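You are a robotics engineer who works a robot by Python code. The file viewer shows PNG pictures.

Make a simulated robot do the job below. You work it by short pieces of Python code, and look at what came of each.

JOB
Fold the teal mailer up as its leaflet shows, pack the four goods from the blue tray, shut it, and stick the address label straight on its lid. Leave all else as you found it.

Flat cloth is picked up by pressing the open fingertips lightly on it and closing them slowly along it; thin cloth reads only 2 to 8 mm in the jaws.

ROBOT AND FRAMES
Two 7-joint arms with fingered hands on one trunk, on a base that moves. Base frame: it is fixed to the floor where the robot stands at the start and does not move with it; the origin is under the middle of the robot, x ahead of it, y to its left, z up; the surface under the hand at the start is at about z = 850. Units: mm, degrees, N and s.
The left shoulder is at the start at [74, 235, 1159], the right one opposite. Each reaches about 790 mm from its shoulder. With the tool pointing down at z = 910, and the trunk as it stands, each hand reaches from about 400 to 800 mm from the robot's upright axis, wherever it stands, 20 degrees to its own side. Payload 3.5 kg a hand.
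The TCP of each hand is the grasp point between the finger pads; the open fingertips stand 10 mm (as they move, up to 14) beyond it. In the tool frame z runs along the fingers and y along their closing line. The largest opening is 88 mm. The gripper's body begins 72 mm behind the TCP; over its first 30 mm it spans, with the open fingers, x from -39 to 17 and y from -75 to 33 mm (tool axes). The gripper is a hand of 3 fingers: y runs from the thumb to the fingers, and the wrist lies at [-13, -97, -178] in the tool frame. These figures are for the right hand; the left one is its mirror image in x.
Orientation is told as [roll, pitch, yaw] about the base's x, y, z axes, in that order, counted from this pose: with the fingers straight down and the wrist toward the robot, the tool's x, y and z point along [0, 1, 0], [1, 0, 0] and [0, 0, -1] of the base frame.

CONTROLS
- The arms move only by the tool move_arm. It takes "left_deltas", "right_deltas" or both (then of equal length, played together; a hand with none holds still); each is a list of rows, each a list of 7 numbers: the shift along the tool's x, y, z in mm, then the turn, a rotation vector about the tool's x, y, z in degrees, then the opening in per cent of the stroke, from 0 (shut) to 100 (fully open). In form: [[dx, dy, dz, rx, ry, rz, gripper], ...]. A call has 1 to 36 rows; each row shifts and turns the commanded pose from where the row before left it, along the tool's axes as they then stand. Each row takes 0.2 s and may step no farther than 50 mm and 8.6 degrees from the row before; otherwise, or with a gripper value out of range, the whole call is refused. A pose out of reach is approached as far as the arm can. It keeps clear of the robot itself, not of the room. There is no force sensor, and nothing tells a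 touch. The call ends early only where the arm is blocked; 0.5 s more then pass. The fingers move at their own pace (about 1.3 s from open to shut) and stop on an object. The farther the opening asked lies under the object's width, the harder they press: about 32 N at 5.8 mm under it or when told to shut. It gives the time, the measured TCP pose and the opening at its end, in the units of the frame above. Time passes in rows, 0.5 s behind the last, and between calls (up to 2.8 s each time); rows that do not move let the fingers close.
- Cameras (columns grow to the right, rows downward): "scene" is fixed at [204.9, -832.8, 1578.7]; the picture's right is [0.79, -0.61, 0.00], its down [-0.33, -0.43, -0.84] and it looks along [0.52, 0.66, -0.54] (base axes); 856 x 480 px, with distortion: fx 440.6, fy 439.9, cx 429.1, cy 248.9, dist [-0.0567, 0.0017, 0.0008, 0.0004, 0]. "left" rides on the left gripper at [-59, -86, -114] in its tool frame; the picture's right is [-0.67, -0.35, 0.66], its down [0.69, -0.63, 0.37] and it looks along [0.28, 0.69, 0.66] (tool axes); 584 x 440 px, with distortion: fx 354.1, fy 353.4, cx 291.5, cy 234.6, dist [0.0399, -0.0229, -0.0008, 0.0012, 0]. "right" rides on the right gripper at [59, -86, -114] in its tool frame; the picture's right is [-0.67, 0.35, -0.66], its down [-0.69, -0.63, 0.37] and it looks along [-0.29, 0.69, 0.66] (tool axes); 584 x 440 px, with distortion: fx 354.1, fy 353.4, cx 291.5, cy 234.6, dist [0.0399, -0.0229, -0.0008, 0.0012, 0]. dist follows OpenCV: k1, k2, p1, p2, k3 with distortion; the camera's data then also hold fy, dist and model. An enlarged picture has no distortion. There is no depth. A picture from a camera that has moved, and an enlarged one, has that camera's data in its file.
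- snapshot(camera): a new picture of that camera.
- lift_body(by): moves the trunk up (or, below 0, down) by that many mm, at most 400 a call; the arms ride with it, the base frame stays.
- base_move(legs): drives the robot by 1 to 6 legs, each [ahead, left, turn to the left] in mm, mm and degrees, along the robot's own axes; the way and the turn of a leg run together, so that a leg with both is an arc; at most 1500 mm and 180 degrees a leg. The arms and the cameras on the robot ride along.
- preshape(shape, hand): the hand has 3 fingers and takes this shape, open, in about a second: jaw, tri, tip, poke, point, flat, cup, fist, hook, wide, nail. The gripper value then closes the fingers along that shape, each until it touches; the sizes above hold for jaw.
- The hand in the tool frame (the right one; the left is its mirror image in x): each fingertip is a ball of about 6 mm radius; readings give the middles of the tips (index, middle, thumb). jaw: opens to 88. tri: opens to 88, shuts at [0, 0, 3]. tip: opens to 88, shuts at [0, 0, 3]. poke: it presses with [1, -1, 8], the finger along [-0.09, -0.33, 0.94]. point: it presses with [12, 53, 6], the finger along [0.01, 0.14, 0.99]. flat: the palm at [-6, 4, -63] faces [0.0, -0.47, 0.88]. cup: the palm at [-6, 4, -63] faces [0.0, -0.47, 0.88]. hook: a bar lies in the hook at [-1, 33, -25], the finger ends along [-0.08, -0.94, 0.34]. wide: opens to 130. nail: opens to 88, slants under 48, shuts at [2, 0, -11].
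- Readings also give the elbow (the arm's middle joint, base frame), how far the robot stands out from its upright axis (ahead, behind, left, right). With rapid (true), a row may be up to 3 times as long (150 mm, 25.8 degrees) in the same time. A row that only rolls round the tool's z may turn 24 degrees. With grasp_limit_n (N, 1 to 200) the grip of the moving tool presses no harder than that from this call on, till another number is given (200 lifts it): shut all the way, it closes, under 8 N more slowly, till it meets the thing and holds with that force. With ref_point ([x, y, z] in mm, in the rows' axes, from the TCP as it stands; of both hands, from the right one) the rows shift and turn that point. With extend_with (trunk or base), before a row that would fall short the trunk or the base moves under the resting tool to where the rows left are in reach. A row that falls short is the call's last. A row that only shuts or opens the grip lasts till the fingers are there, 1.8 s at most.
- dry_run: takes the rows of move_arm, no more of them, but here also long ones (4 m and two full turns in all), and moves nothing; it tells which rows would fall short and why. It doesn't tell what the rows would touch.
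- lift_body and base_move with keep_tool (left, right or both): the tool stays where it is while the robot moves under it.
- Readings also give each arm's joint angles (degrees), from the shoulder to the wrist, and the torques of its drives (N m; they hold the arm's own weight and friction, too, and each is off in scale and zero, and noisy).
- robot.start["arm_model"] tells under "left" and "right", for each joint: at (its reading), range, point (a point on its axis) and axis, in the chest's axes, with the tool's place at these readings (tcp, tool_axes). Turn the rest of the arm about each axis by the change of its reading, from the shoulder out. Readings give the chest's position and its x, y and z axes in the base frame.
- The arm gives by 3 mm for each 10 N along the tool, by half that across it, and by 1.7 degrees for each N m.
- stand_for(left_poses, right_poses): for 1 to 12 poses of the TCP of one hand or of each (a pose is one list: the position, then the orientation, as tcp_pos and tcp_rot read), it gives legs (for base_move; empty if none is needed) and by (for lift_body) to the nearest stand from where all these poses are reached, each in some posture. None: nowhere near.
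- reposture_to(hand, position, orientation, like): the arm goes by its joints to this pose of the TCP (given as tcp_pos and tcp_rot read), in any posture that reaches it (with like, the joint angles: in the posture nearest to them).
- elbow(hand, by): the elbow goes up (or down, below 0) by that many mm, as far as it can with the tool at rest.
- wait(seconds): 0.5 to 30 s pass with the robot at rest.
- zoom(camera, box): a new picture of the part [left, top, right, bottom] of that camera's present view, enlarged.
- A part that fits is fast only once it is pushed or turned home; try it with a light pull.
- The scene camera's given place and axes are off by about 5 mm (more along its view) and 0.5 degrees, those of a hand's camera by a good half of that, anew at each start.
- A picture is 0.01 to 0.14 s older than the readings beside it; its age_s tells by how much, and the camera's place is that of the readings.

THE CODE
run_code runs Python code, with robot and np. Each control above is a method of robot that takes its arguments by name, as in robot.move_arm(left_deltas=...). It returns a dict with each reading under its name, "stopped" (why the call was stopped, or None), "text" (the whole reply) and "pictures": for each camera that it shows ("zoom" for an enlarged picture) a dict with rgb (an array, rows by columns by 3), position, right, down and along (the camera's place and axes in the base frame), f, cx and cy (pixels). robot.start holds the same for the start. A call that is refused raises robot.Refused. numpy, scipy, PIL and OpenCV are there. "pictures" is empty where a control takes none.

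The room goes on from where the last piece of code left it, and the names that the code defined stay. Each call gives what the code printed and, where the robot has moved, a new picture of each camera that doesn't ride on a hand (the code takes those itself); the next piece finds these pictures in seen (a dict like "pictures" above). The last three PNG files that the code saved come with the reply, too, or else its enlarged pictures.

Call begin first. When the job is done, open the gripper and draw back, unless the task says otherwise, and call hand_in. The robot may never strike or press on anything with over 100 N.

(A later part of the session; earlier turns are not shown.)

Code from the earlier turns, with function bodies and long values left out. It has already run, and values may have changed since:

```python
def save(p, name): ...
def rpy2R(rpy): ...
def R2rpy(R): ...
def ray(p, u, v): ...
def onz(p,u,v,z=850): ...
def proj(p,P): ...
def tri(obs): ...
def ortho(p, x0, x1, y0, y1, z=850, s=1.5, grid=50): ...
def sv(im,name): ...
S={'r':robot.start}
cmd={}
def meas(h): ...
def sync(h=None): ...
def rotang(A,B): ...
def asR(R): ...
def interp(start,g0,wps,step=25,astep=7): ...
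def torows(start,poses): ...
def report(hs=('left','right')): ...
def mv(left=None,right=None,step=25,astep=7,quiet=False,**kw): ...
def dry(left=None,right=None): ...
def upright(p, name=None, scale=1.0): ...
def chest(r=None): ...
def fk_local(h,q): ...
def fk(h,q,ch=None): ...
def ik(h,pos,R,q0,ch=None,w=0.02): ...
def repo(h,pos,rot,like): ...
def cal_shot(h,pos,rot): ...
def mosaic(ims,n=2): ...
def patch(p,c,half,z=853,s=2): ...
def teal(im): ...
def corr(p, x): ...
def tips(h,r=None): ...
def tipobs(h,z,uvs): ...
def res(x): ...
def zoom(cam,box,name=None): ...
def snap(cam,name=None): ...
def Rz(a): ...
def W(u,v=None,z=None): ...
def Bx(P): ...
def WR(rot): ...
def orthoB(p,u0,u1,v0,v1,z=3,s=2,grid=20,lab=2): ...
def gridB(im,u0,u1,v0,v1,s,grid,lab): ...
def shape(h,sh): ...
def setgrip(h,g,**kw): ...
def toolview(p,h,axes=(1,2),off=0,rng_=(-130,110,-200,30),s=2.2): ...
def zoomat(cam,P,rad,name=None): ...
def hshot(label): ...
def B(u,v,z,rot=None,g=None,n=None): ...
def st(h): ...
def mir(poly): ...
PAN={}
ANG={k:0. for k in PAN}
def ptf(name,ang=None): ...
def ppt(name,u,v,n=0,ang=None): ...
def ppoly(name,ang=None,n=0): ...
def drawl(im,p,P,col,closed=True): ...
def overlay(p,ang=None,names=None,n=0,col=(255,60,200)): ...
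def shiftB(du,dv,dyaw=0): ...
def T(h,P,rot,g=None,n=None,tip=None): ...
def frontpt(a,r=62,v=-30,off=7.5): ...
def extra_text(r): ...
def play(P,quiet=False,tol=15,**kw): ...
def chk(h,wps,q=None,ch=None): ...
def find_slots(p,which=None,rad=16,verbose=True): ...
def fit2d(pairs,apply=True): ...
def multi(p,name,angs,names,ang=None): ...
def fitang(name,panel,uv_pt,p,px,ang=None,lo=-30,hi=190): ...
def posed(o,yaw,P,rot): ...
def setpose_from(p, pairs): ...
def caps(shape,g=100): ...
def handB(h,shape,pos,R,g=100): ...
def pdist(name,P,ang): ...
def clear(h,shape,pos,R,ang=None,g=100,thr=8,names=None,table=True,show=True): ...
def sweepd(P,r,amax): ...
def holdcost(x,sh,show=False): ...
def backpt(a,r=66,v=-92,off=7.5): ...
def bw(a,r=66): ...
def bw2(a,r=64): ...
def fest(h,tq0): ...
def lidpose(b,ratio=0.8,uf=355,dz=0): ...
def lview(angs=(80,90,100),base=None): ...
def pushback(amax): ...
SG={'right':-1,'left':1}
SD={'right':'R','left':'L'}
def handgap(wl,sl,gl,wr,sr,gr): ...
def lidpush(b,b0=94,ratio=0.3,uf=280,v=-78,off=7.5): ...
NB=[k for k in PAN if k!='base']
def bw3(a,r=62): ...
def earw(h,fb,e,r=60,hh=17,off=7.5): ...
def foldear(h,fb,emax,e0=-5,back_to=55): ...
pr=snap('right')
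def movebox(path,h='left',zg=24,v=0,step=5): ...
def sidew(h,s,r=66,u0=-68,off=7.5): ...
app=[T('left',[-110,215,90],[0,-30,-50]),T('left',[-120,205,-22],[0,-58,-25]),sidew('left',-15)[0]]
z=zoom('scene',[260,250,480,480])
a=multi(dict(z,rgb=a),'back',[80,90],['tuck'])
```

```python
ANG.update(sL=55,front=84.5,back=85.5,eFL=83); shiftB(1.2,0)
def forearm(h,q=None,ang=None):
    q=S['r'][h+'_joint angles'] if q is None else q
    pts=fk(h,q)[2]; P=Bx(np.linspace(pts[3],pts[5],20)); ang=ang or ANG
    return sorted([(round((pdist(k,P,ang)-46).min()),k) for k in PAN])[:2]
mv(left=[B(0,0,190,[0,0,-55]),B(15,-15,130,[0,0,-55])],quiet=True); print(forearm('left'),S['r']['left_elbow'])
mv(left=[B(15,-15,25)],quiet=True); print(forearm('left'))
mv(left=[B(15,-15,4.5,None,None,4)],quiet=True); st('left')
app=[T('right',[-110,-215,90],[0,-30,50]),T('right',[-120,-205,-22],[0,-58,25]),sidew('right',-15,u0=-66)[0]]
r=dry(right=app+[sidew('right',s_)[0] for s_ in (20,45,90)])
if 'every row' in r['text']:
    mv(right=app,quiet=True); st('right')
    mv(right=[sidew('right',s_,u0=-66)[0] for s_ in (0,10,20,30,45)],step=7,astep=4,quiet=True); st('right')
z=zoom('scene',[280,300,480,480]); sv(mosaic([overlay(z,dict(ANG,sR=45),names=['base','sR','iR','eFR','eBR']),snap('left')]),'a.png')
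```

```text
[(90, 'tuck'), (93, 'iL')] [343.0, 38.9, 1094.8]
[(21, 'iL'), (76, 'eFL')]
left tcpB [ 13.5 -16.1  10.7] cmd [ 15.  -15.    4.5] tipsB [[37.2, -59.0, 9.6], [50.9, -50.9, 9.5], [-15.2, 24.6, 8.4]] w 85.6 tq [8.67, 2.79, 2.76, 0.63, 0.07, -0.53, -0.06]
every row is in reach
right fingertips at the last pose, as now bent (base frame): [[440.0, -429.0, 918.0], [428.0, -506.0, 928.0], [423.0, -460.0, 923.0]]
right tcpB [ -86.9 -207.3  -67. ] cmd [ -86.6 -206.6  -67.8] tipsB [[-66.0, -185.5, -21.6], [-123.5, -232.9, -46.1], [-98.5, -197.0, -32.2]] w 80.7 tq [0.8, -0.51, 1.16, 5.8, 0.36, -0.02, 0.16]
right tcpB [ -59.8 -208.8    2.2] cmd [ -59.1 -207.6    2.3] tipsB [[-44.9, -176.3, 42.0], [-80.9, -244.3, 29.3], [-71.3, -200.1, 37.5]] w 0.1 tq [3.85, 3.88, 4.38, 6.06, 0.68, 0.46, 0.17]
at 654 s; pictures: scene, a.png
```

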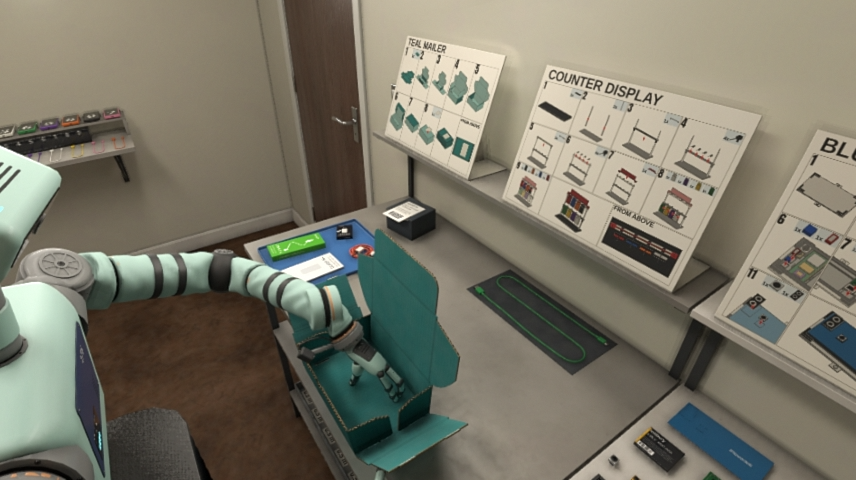

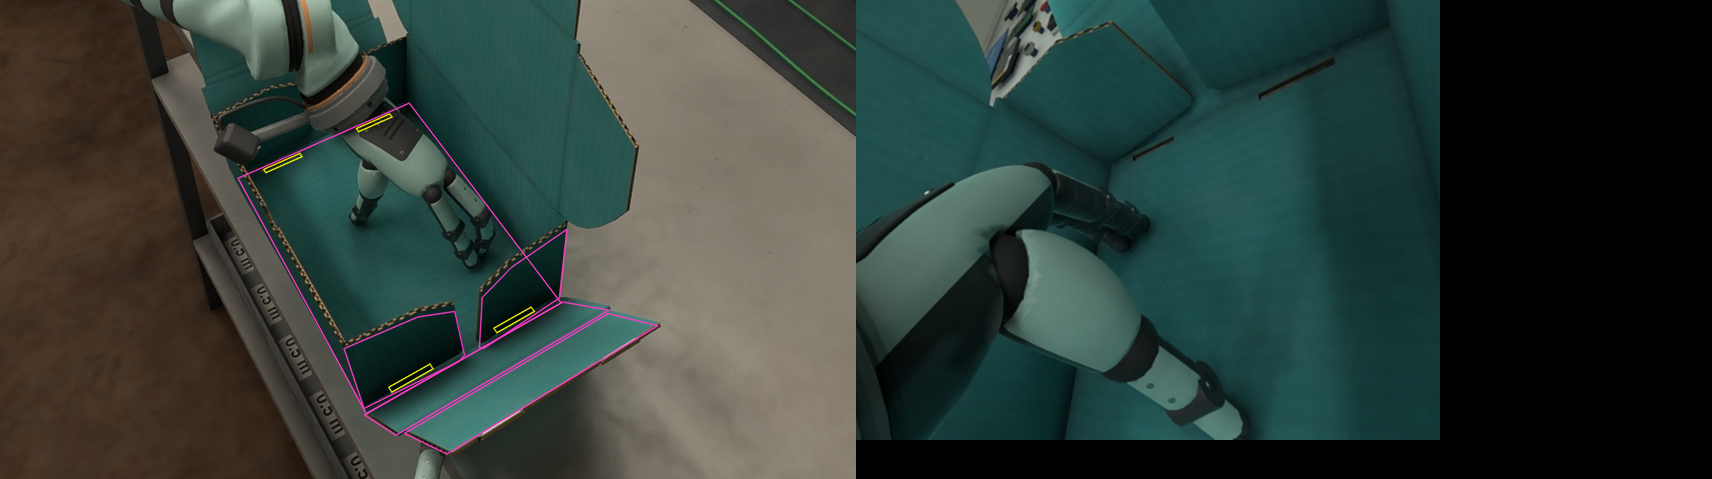

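```python
mv(right=[sidew('right',s_)[0] for s_ in (55,65,75,85,92)],step=7,astep=4,quiet=True); st('right')
z=zoom('scene',[280,300,480,480]); a=overlay(z,dict(ANG,sR=90,eFR=90,eBR=90),names=['base','sR','iR','front','back']); b=snap('left')
mv(right=[sidew('right',s_)[0] for s_ in (85,75,65,55,45)],step=8,astep=4,quiet=True)
mv(right=[T('right',[-125,-235,55],[0,-40,50]),T('right',[-110,-280,130],[0,-35,65])],quiet=True)
sv(mosaic([a,b]),'a.png')
def rollw(h,tot,s=90,d=52,u=-5,thumbz=48,gap=0,minpitch=-45):
    """hand pose that has the fingers on the inner panel (total top fold tot) and the thumb on/near the outer wall"""
    sg=SG[h]; D=SD[h]; a=dict(ANG,**{'s'+D:s,'t'+D:tot/2,'i'+D:tot/2})
    Pf=ppt('i'+D,u,sg*(208+d),-7.5-gap,a); Pt=ppt('s'+D,u,sg*(122.5+thumbz),-7.5,a)
    dv=-sg*(Pf[1]-Pt[1]); dz=Pf[2]-Pt[2]
    pit=np.clip(-np.degrees(np.arctan2(dz,dv)),minpitch,5); c,s_=np.cos(np.radians(-pit)),np.sin(np.radians(-pit))
    # opening so that the thumb is just at the wall plane
    D_=np.clip(dv/c if tot>60 else 100,0,100); wdt=np.clip(D_-12,0,88); half=(wdt+12)/2
    R=WR([0,pit,-sg*90]); tip=np.array([-2.*(-sg),half,2.5])
    return (W(Pf)-R@tip,R,wdt/88*100),a
for tot in (0,20,40,60,80,100,120,140,160,170,180):
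    w,a=rollw('right',tot); print(tot,Bx(w[0]),R2rpy(w[1]).round(0),round(w[2]),end=''); clear('right','jaw',w[0],w[1],a,g=w[2],thr=3,names=[k for k in PAN if k[0]!='e'])
```

```text
right tcpB [ -17.5 -176.4   40.9] cmd [ -18.  -174.    39.6] tipsB [[-13.4, -130.8, 68.6], [-19.6, -207.9, 78.9], [-28.1, -162.9, 74.9]] w 0.1 tq [8.26, 5.8, 6.06, 3.79, 0.55, 0.45, 0.11]
0 [  -7.  -167.1  105.4] [ -0. -45.  85.] 100    mid3-iR -0 | idx3-iR 1
20 [  -7.  -147.8  104.8] [ -0. -45.  85.] 100    mid3-iR -0 | idx3-iR 1
40 [  -7.  -129.9   97.7] [ -0. -45.  85.] 100    mid3-iR -0 | idx3-iR 1
60 [  -7.  -115.3   85.1] [ -0. -45.  85.] 100    mid3-iR -0 | idx3-iR 0
80 [  -7.  -101.    77.7] [ -0. -41.  85.] 78    mid3-iR -1 | idx3-iR -0 | th3-sR 1
100 [ -7.  -98.9  68.6] [ -0. -28.  85.] 69    mid3-iR -1 | idx3-iR -1 | th3-sR 0
120 [ -7.  -99.9  59.4] [ -0. -14.  85.] 58    idx3-iR -1 | mid3-iR -1 | th3-sR 0 | th2-sR 3
140 [  -7.  -103.8   51.3] [ 0.  2. 85.] 46    th2-sR -1 | th2-tR -1 | idx3-iR -1 | mid3-iR -1 | th3-sR -1
160 [  -7.  -110.7   39.9] [ 0.  5. 85.] 30    idx3-iR -2 | mid3-iR -2 | th2-sR 0 | th3-sR -0 | th2-tR 1 | th1-sR 1 | th1-tR 1
170 [  -7.  -114.8   35.4] [ 0.  5. 85.] 20    idx3-iR -2 | mid3-iR -2 | th3-sR 0 | idx2-iR 1 | th2-sR 1 | th1-sR 1 | th1-tR 1 | th2-tR 3
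180 [  -7.  -119.3   32.4] [ 0.  5. 85.] 10    idx3-iR -2 | mid3-iR -2 | idx2-iR -1 | th3-sR 0 | th2-sR 2
at 663 s; pictures: scene, a.png
```

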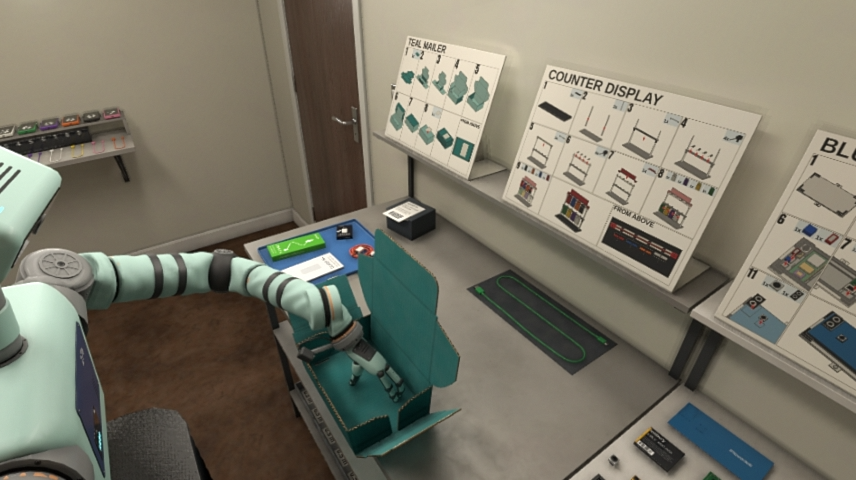

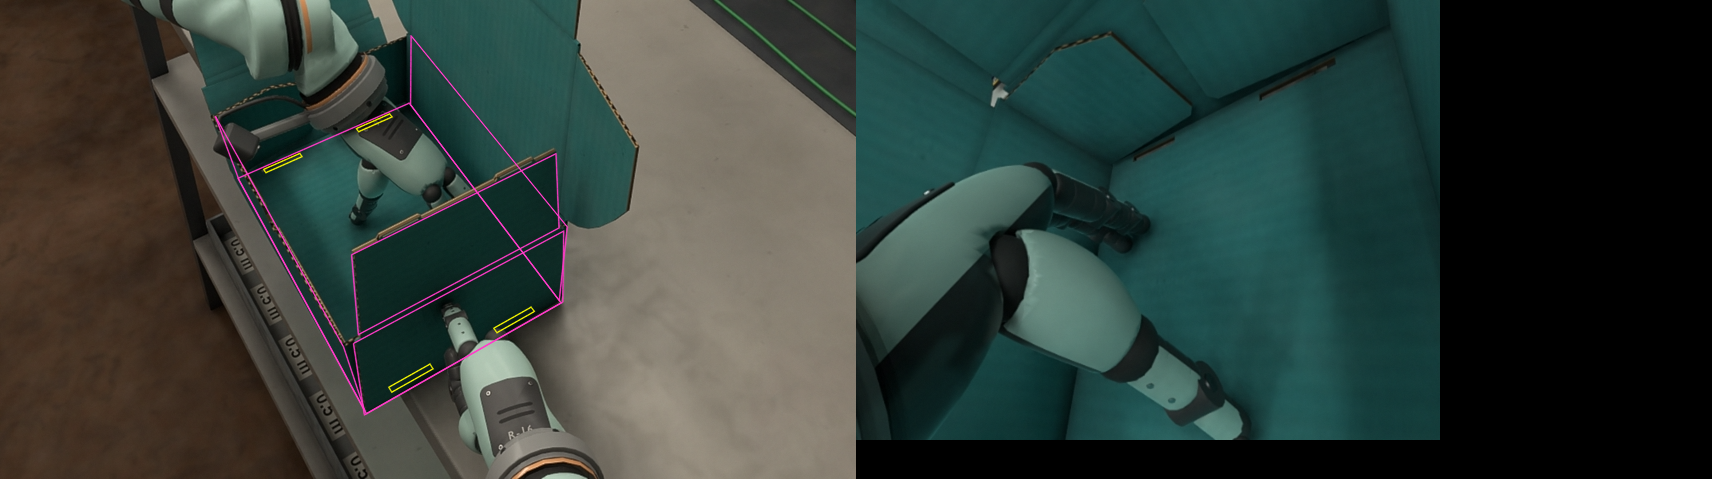

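```python
ANG.update(sR=55,front=83.5)
shape('right','jaw')
mv(left=[B(15,-15,22),B(0,33,22,[0,0,-38])],quiet=True); print(forearm('left'))
mv(left=[B(0,33,4.5,None,None,4)],quiet=True); st('left')
clear('left','jaw',*cmd['left'],dict(ANG,sR=90,tR=45,iR=45),thr=20,table=False,names=NB)
print([handgap(cmd['left'],'jaw',100,rollw('right',t)[0],'jaw',rollw('right',t)[0][2]) for t in (80,120,150)])
w0=rollw('right',0,s=45)[0]; path=[rollw('right',t,s=s_)[0] for t,s_ in ((0,55),(5,65),(10,78),(18,90),(30,90),(45,90),(60,90))]
clear('right','jaw',w0[0],w0[1]); chk('right',[w0,path[-1],rollw('right',180)[0]]); r=dry(right=[w0]+path+[rollw('right',180)[0]])
if 'every row' in r['text']:
    mv(right=[w0],quiet=True); mv(right=path,step=7,quiet=True); st('right')
z=zoom('scene',[280,300,480,480]); sv(mosaic([overlay(z,rollw('right',60)[1],names=['base','sR','iR']),overlay(snap('left'),rollw('right',60)[1],names=['sR','iR']),overlay(snap('right'),rollw('right',60)[1],names=['sR','iR'])],2),'a.png')
```

```text
[(28, 'iL'), (75, 'front')]
left tcpB [-2.3 33.  11.1] cmd [-0.  33.   4.5] tipsB [[32.9, -1.2, 10.1], [43.3, 8.7, 9.3], [-41.7, 63.3, 8.6]] w 84.1 tq [7.87, 3.11, 2.74, 0.09, 0.45, -0.39, -0.07]
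    
[(75, 'palmI', 'mid3'), (67, 'palmI', 'mid2'), (68, 'idx1', 'mid1')]
    
   right [  -7. -262.   60.] err 0.2 J [  36.   45.   -6.   65.  164. -114.  -48.] elbow [ 151. -701.  964.] wrist [ 433. -755.  967.] d 525
   right [  -7. -115.   85.] err 0.1 J [ 37.  33.  -9.  84. 142. -92. -43.] elbow [ 168. -649.  930.] wrist [ 445. -609.  992.] d 474
   right [  -7. -119.   32.] err 0.1 J [  53.   39.  -31.   92.  112. -104.  -11.] elbow [ 224. -654.  991.] wrist [ 454. -500. 1068.] d 448
every row is in reach
right fingertips at the last pose, as now bent (base frame): [[448.0, -369.0, 877.0], [462.0, -370.0, 876.0], [445.0, -468.0, 886.0]]
right tcpB [  -5.5 -115.2   86.6] cmd [  -7.  -115.3   85.1] tipsB [[-9.9, -78.8, 121.1], [3.8, -76.5, 120.9], [-5.5, -149.3, 50.4]] w 80.6 tq [11.34, 2.92, 2.44, 4.52, 0.23, 0.29, 0.09]
at 676 s; pictures: scene, a.png
```

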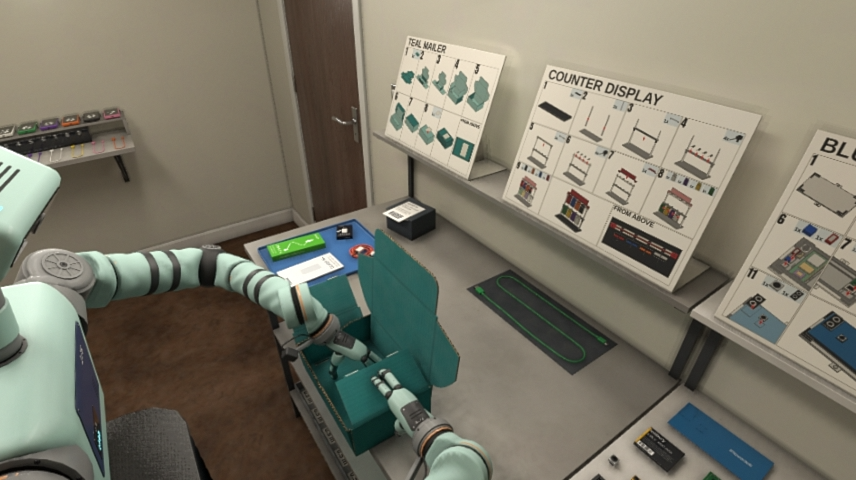

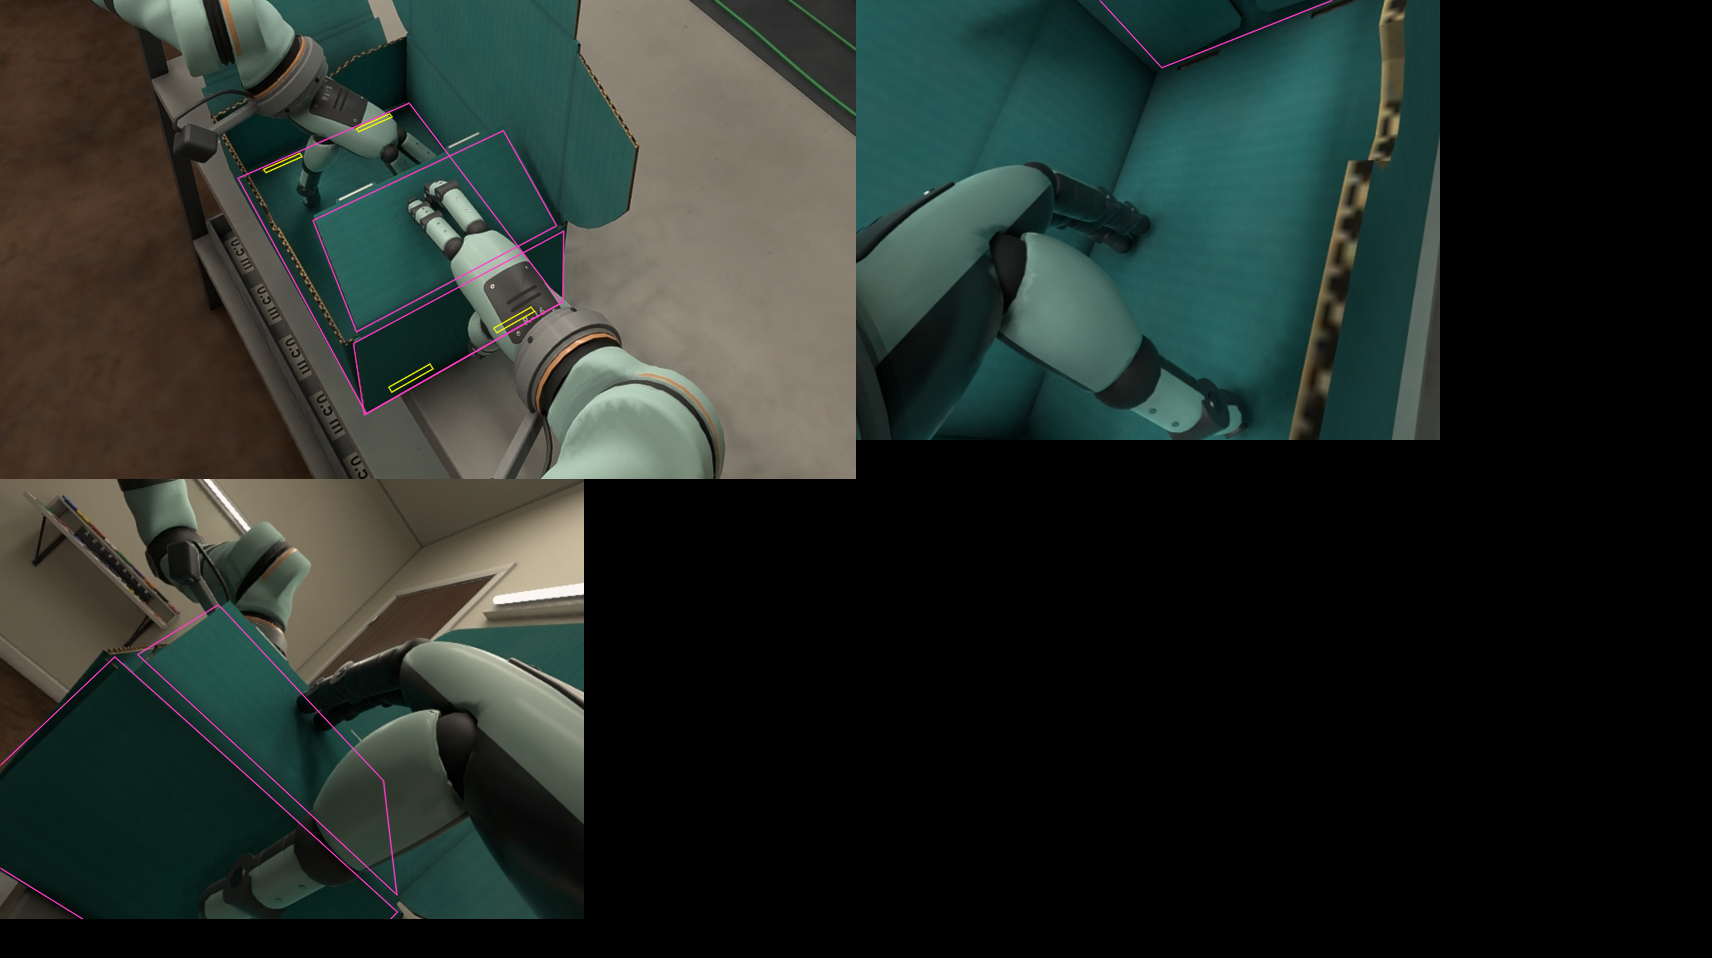

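```python
def rollgo(h,tots,**kw):
    poses=[]; last=(cmd[h][0],cmd[h][1]); 
    for t in tots:
        w=rollw(h,t,**kw)[0]; seg=interp(last,w[2],[w+(2,)],step=10,astep=6); poses+=seg; last=(w[0],w[1])
    play({h:poses},quiet=True); st(h)
def rollview(h,tot):
    a=rollw(h,tot)[1]; D=SD[h]; o='left' if h=='right' else 'right'
    z=zoom('scene',[280,300,480,480] if h=='right' else [260,240,460,420])
    sv(mosaic([overlay(z,a,names=['base','s'+D,'i'+D])[:440,60:644+60],overlay(snap(o),a,names=['i'+D]),snap(h)],3),'a.png')
rollgo('right',[70,80,92,104,115]); rollview('right',115)
```

```text
right tcpB [ -6.7 -99.9  63.6] cmd [ -7.  -99.3  61.7] tipsB [[-11.8, -68.3, 69.8], [3.7, -67.0, 70.2], [-6.1, -127.9, 51.0]] w 50.4 tq [11.51, 3.19, 3.78, 3.51, 0.6, 0.36, 0.13]
at 681 s; pictures: scene, a.png
```

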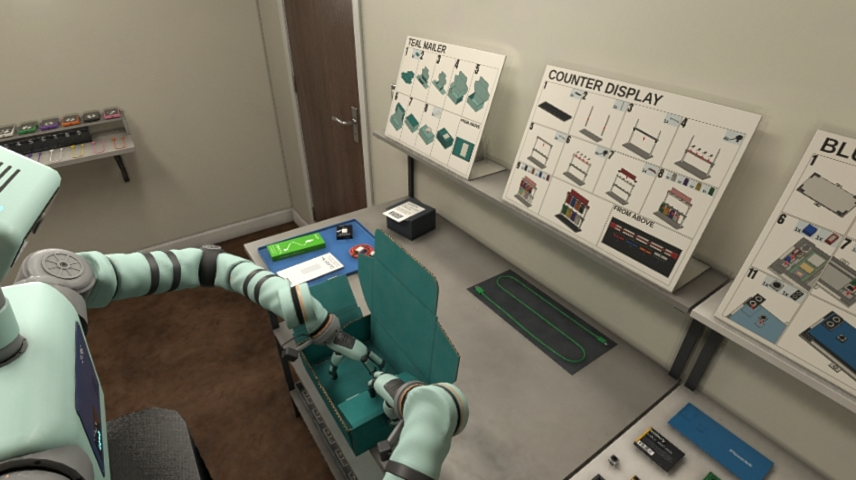

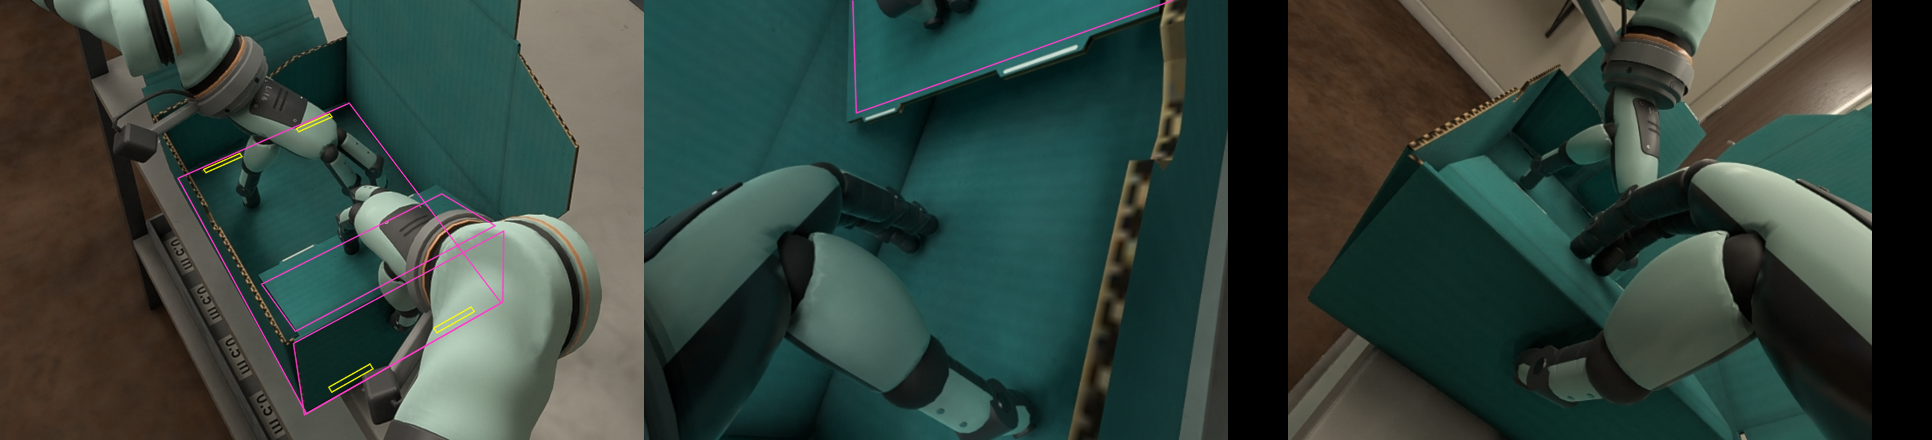

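```python
rollgo('right',[127,138,149,160]); rollview('right',160)
```

```text
right tcpB [  -5.7 -110.9   41.5] cmd [  -7.  -110.7   39.9] tipsB [[-10.8, -94.5, 38.4], [3.3, -91.4, 37.7], [-4.8, -126.8, 41.2]] w 27.9 tq [11.05, 1.73, 4.07, 2.96, 0.5, 0.75, 0.15]
at 685 s; pictures: scene, a.png
```

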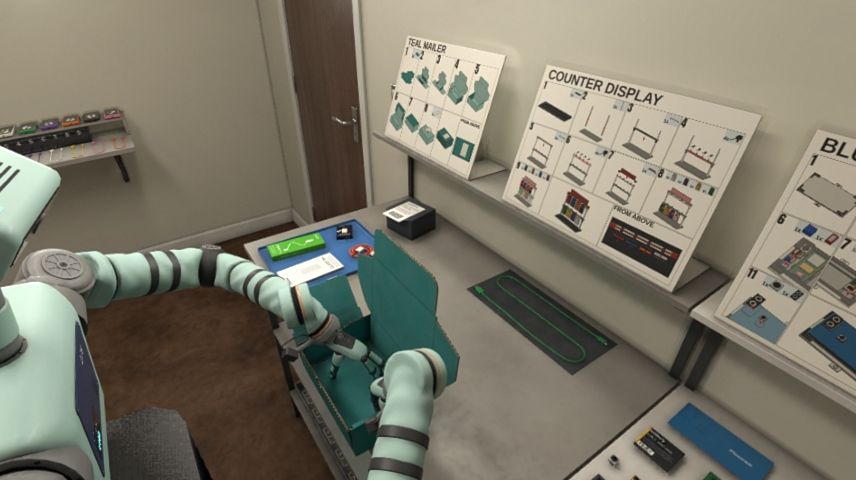

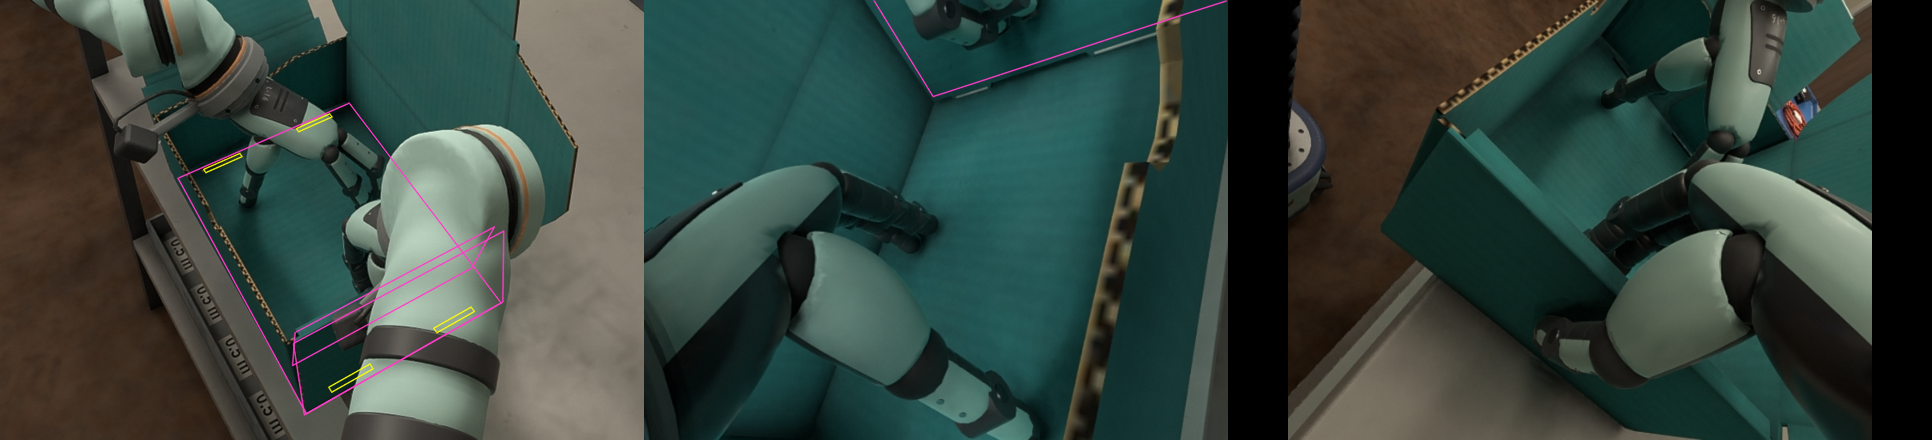

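```python
rollgo('right',[168,175,180]); a=zoom('left',[280,0,584,140])
setgrip('right',0); st('right'); b=zoom('left',[280,0,584,140])
sv(mosaic([a,b,snap('right')],3),'a.png')
```

```text
right tcpB [  -6.3 -117.    36.6] cmd [  -7.  -119.3   32.4] tipsB [[-9.9, -107.3, 33.3], [3.4, -106.0, 35.1], [-7.0, -122.6, 36.3]] w 13.0 tq [9.11, 4.09, 2.4, 1.37, -0.63, -0.74, -0.04]
right tcpB [  -6.2 -117.    36.7] cmd [  -7.  -119.3   32.4] tipsB [[-9.8, -107.3, 33.4], [2.6, -106.1, 34.7], [-6.9, -122.6, 36.4]] w 11.2 tq [8.72, 4.52, 2.71, 1.24, -0.74, -0.78, -0.05]
at 690 s; pictures: scene, a.png
```

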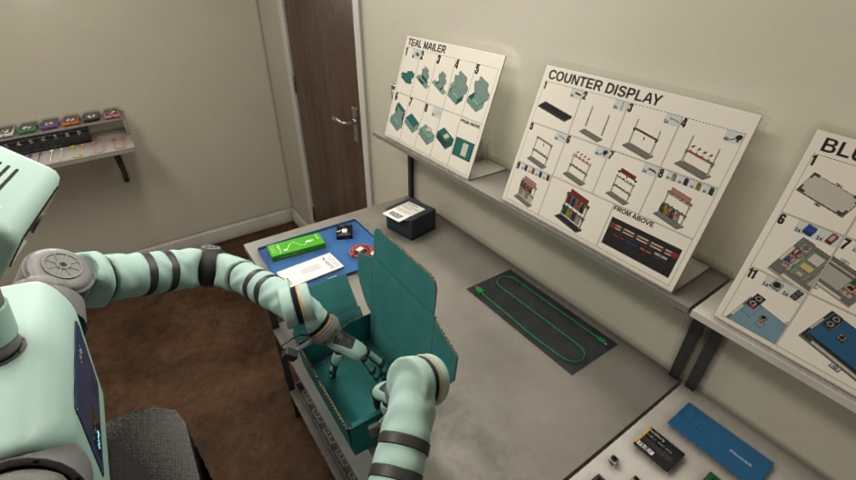

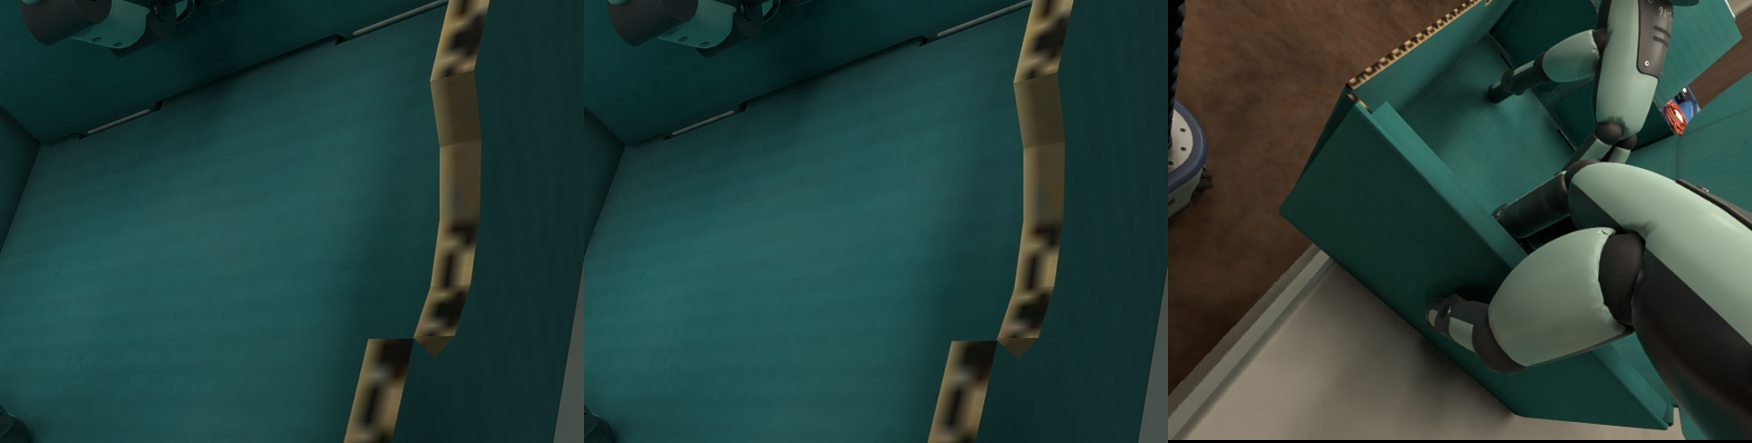

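```python
a=dict(ANG,sR=90,tR=90,iR=90)
z1=zoom('left',[285,25,385,100]); z2=snap('right'); z3=zoom('scene',[290,380,420,480])
sv(mosaic([z1['rgb'],overlay(z1,a,names=['base','iR']),overlay(z2,a,names=['base','sR','front']),overlay(z3,a,names=['base','sR','front'])]),'a.png')
```

```text
at 692 s; pictures: a.png
```

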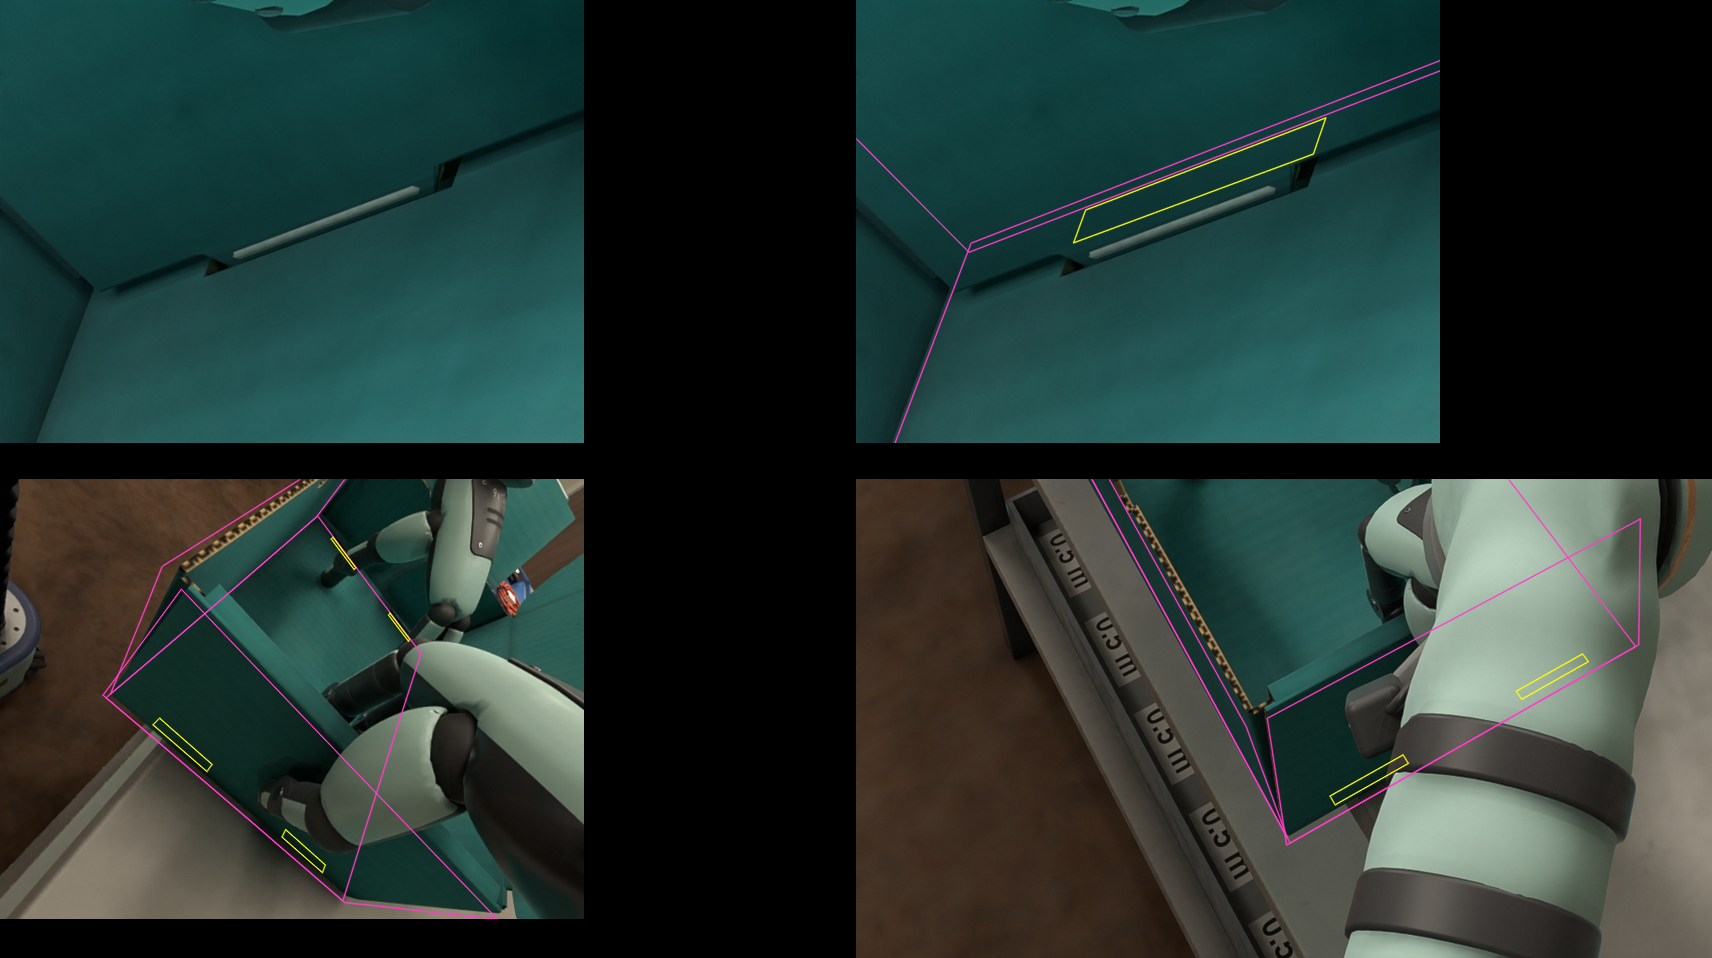

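```python
shiftB(0,4)
mv(right=[B(-7,-119.5,37,[0,2,90])],quiet=True); setgrip('right',25); setgrip('right',45)
mv(right=[B(-7,-119,120),B(-20,-200,170,[0,-10,70])],quiet=True)
ANG.update(sR=90,tR=90,iR=90,eFR=90,eBR=90)
z1=zoom('left',[280,0,584,140]); z2=snap('right'); z3=zoom('scene',[280,300,480,480])
sv(mosaic([z1['rgb'],overlay(z2,names=['base','sR','iR','front','back'])],2),'a.png'); save(z3,'b.png')
```

```text
at 700 s; pictures: scene, a.png, b.png
```

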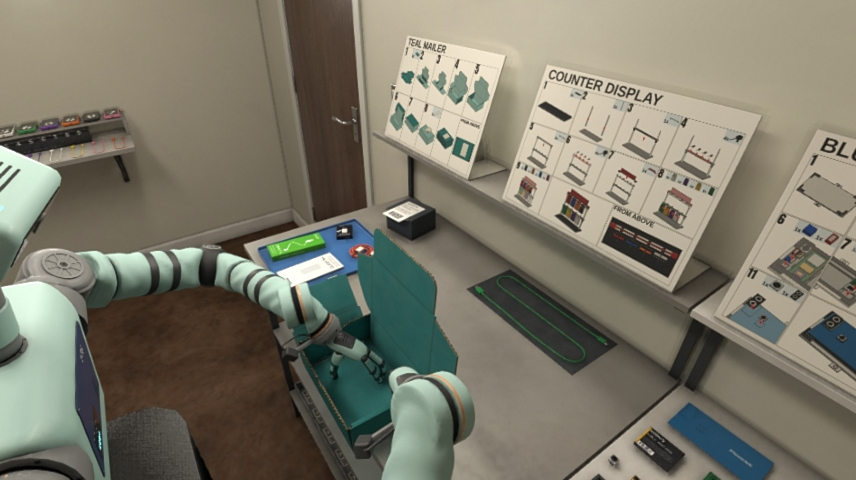

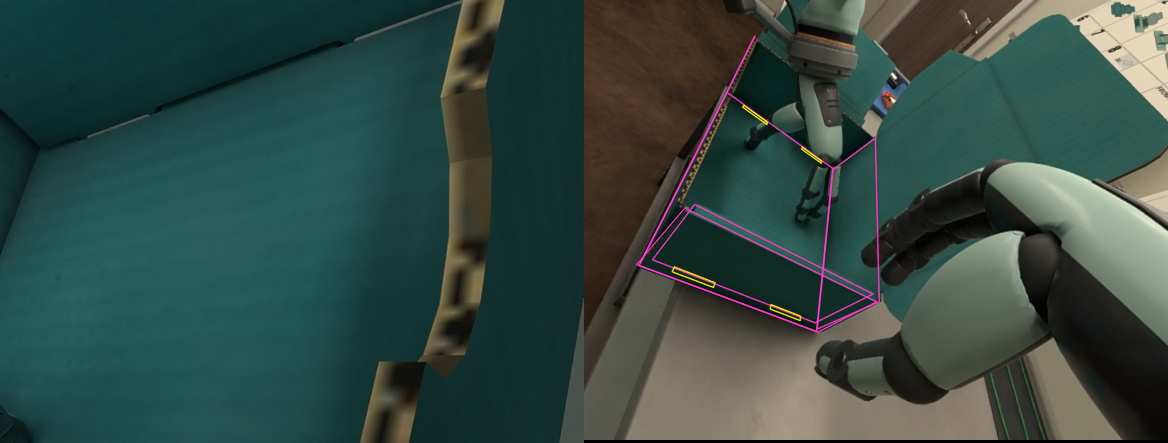

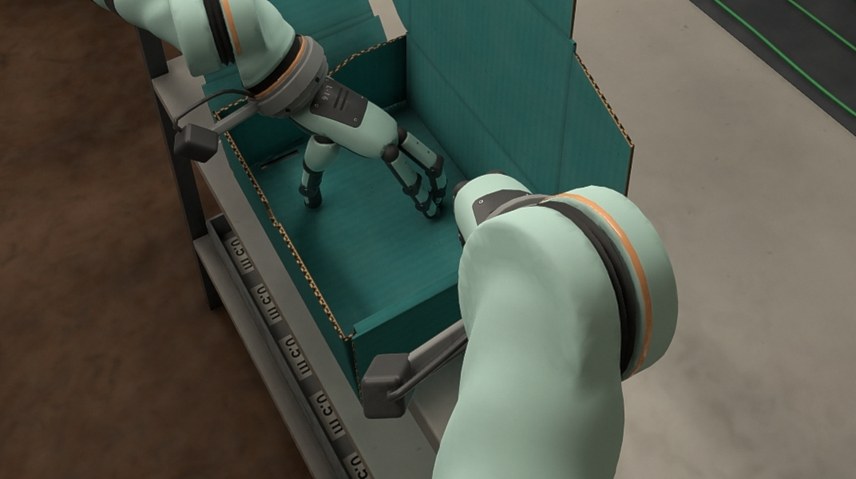

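```python
mv(left=[B(0,30,30),B(-10,10,170,[0,0,-38]),B(-130,150,200,[0,-20,-50])],right=[B(-40,-200,190,[0,-5,55])],quiet=True)
z=zoom('scene',[270,260,480,480]); pr=snap('right'); pl=snap('left')
sl=find_slots(z,[(1,1),(-1,1)])+find_slots(pr,[(1,1),(-1,1)])
sv(mosaic([overlay(z,names=['base','sL','iL','sR','front','back']),overlay(pr,names=['base','sL','iL','sR','front','back'])]),'a.png')
```

```text
NOTE [('left hand out of reach, approached as far as the arm can', 'row 16 (row 16: joint 4 at its end (1 is at the shoulder); short by 19.0 mm and 2.0 degrees)')]
STOPPED/SHORT None
left pos [ 357.4 -149.9 1048.5] rot [ -0.2 -17.9 -53.4] w 85.8 err [ 10.4 -14.2  -1.5] 2.4 deg J [ 40.  62.  -9. 144.  96. -84.  49.]
right pos [ 410.4 -490.9 1040.3] rot [ 0.1 -5.  50.2] w 39.0 err [1.6 0.8 0.3] 0.2 deg J [ 48.  66. -13. 119. 116. -93.  26.]
Traceback (most recent call last):
  File "code106", line 2, in <module>
    mv(left=[B(0,30,30),B(-10,10,170,[0,0,-38]),B(-130,150,200,[0,-20,-50])],right=[B(-40,-200,190,[0,-5,55])],quiet=True)
    ~~^^^^^^^^^^^^^^^^^^^^^^^^^^^^^^^^^^^^^^^^^^^^^^^^^^^^^^^^^^^^^^^^^^^^^^^^^^^^^^^^^^^^^^^^^^^^^^^^^^^^^^^^^^^^^^^^^^^^
  File "code4", line 53, in mv
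    return play(P,quiet,**kw)
  File "code27", line 18, in play
    raise RuntimeError('move fell short')
RuntimeError: move fell short
at 706 s; pictures: scene
```

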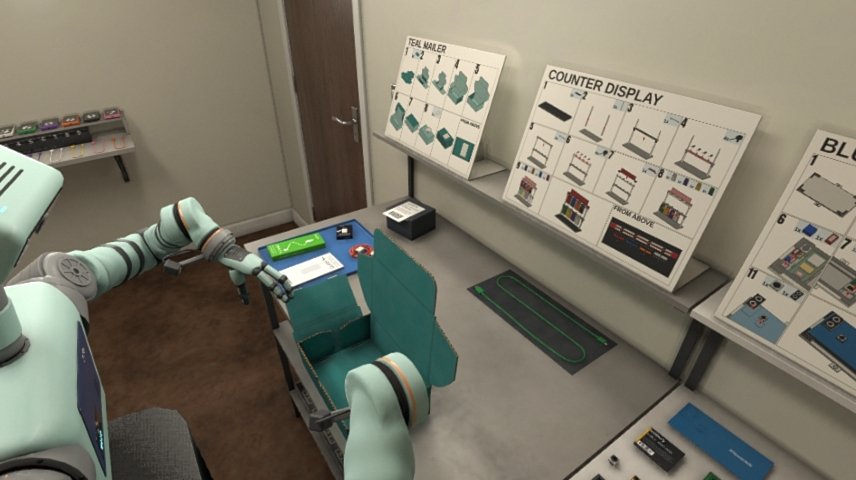

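```python
mv(left=[B(-70,290,200,[0,-30,-70])],quiet=True)
z=zoom('scene',[270,260,480,480]); pr=snap('right'); pl=snap('left')
sl=find_slots(z,[(1,1),(-1,1)])+find_slots(pr,[(1,1),(-1,1)])
nm=['base','sL','iL','sR','front','back']
sv(mosaic([overlay(z,names=nm)[:440,100:684],overlay(pr,names=nm),overlay(pl,names=nm)],3),'a.png')
```

```text
(1, 1) 0.86 [-0.2  1.2]
(-1, 1) 0.84 [-1.8  1.5]
(1, 1) 0.50 [1.5 4.8]
(-1, 1) 0.47 [-0.2  0.8]
at 708 s; pictures: scene, a.png
```

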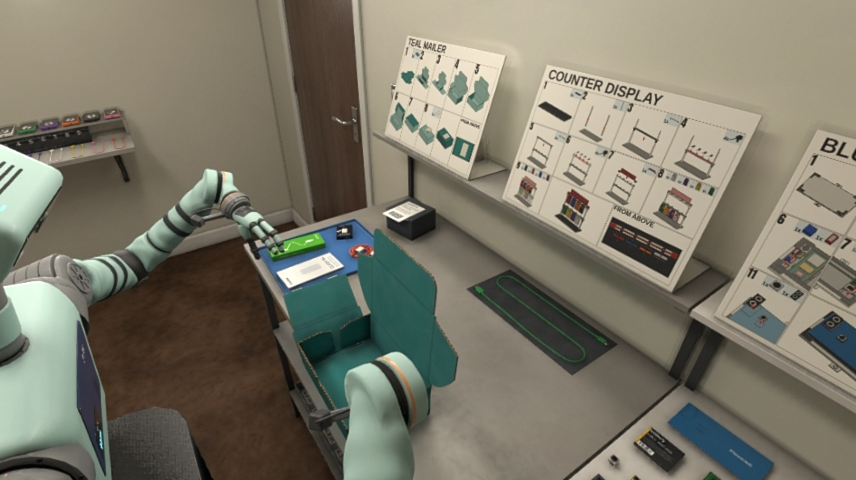

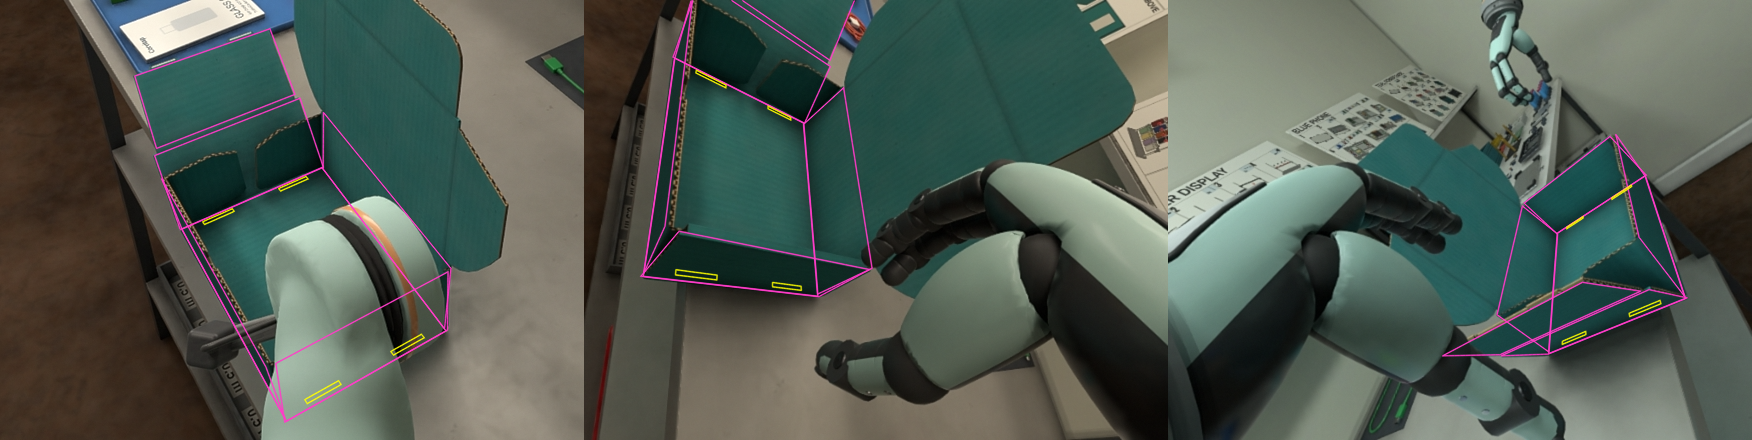

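```python
shiftB(-0.7,1.2); ANG.update(front=86.5,back=86)
mv(right=[B(0,-30,150,[0,0,40],100)],quiet=True); robot.wait(seconds=0.5)
mv(right=[B(0,-30,25)],quiet=True); mv(right=[B(0,-30,4,None,None,4)],quiet=True); st('right')
w0=rollw('left',0,s=45)[0]; path=[rollw('left',t,s=s_)[0] for t,s_ in ((0,55),(5,65),(10,78),(18,90),(30,90),(45,90),(60,90))]
wa=(w0[0]+[0,25,70],w0[1],100)
r=dry(left=[wa,w0]+path+[rollw('left',180)[0]])
if 'every row' in r['text']:
    mv(left=[wa,w0],quiet=True); mv(left=path,step=7,quiet=True); st('left')
    rollview('left',60)
```

```text
right tcpB [ -0.9 -32.5  10.4] cmd [ -0. -30.   4.] tipsB [[33.6, 2.3, 8.4], [44.4, -6.6, 9.4], [-39.9, -65.6, 7.2]] w 82.1 tq [5.28, 1.17, 0.87, 1.08, 0.63, -0.47, -0.03]
every row is in reach
left fingertips at the last pose, as now bent (base frame): [[456.0, -225.0, 875.0], [470.0, -226.0, 873.0], [469.0, -127.0, 885.0]]
left tcpB [ -9.6 113.7  83.6] cmd [ -7.  115.3  85.1] tipsB [[-14.9, 78.0, 116.8], [-0.4, 75.9, 116.8], [-9.1, 148.5, 47.8]] w 86.6 tq [10.37, 3.9, 2.24, 4.04, 0.16, 0.11, 0.03]
at 722 s; pictures: scene, a.png
```

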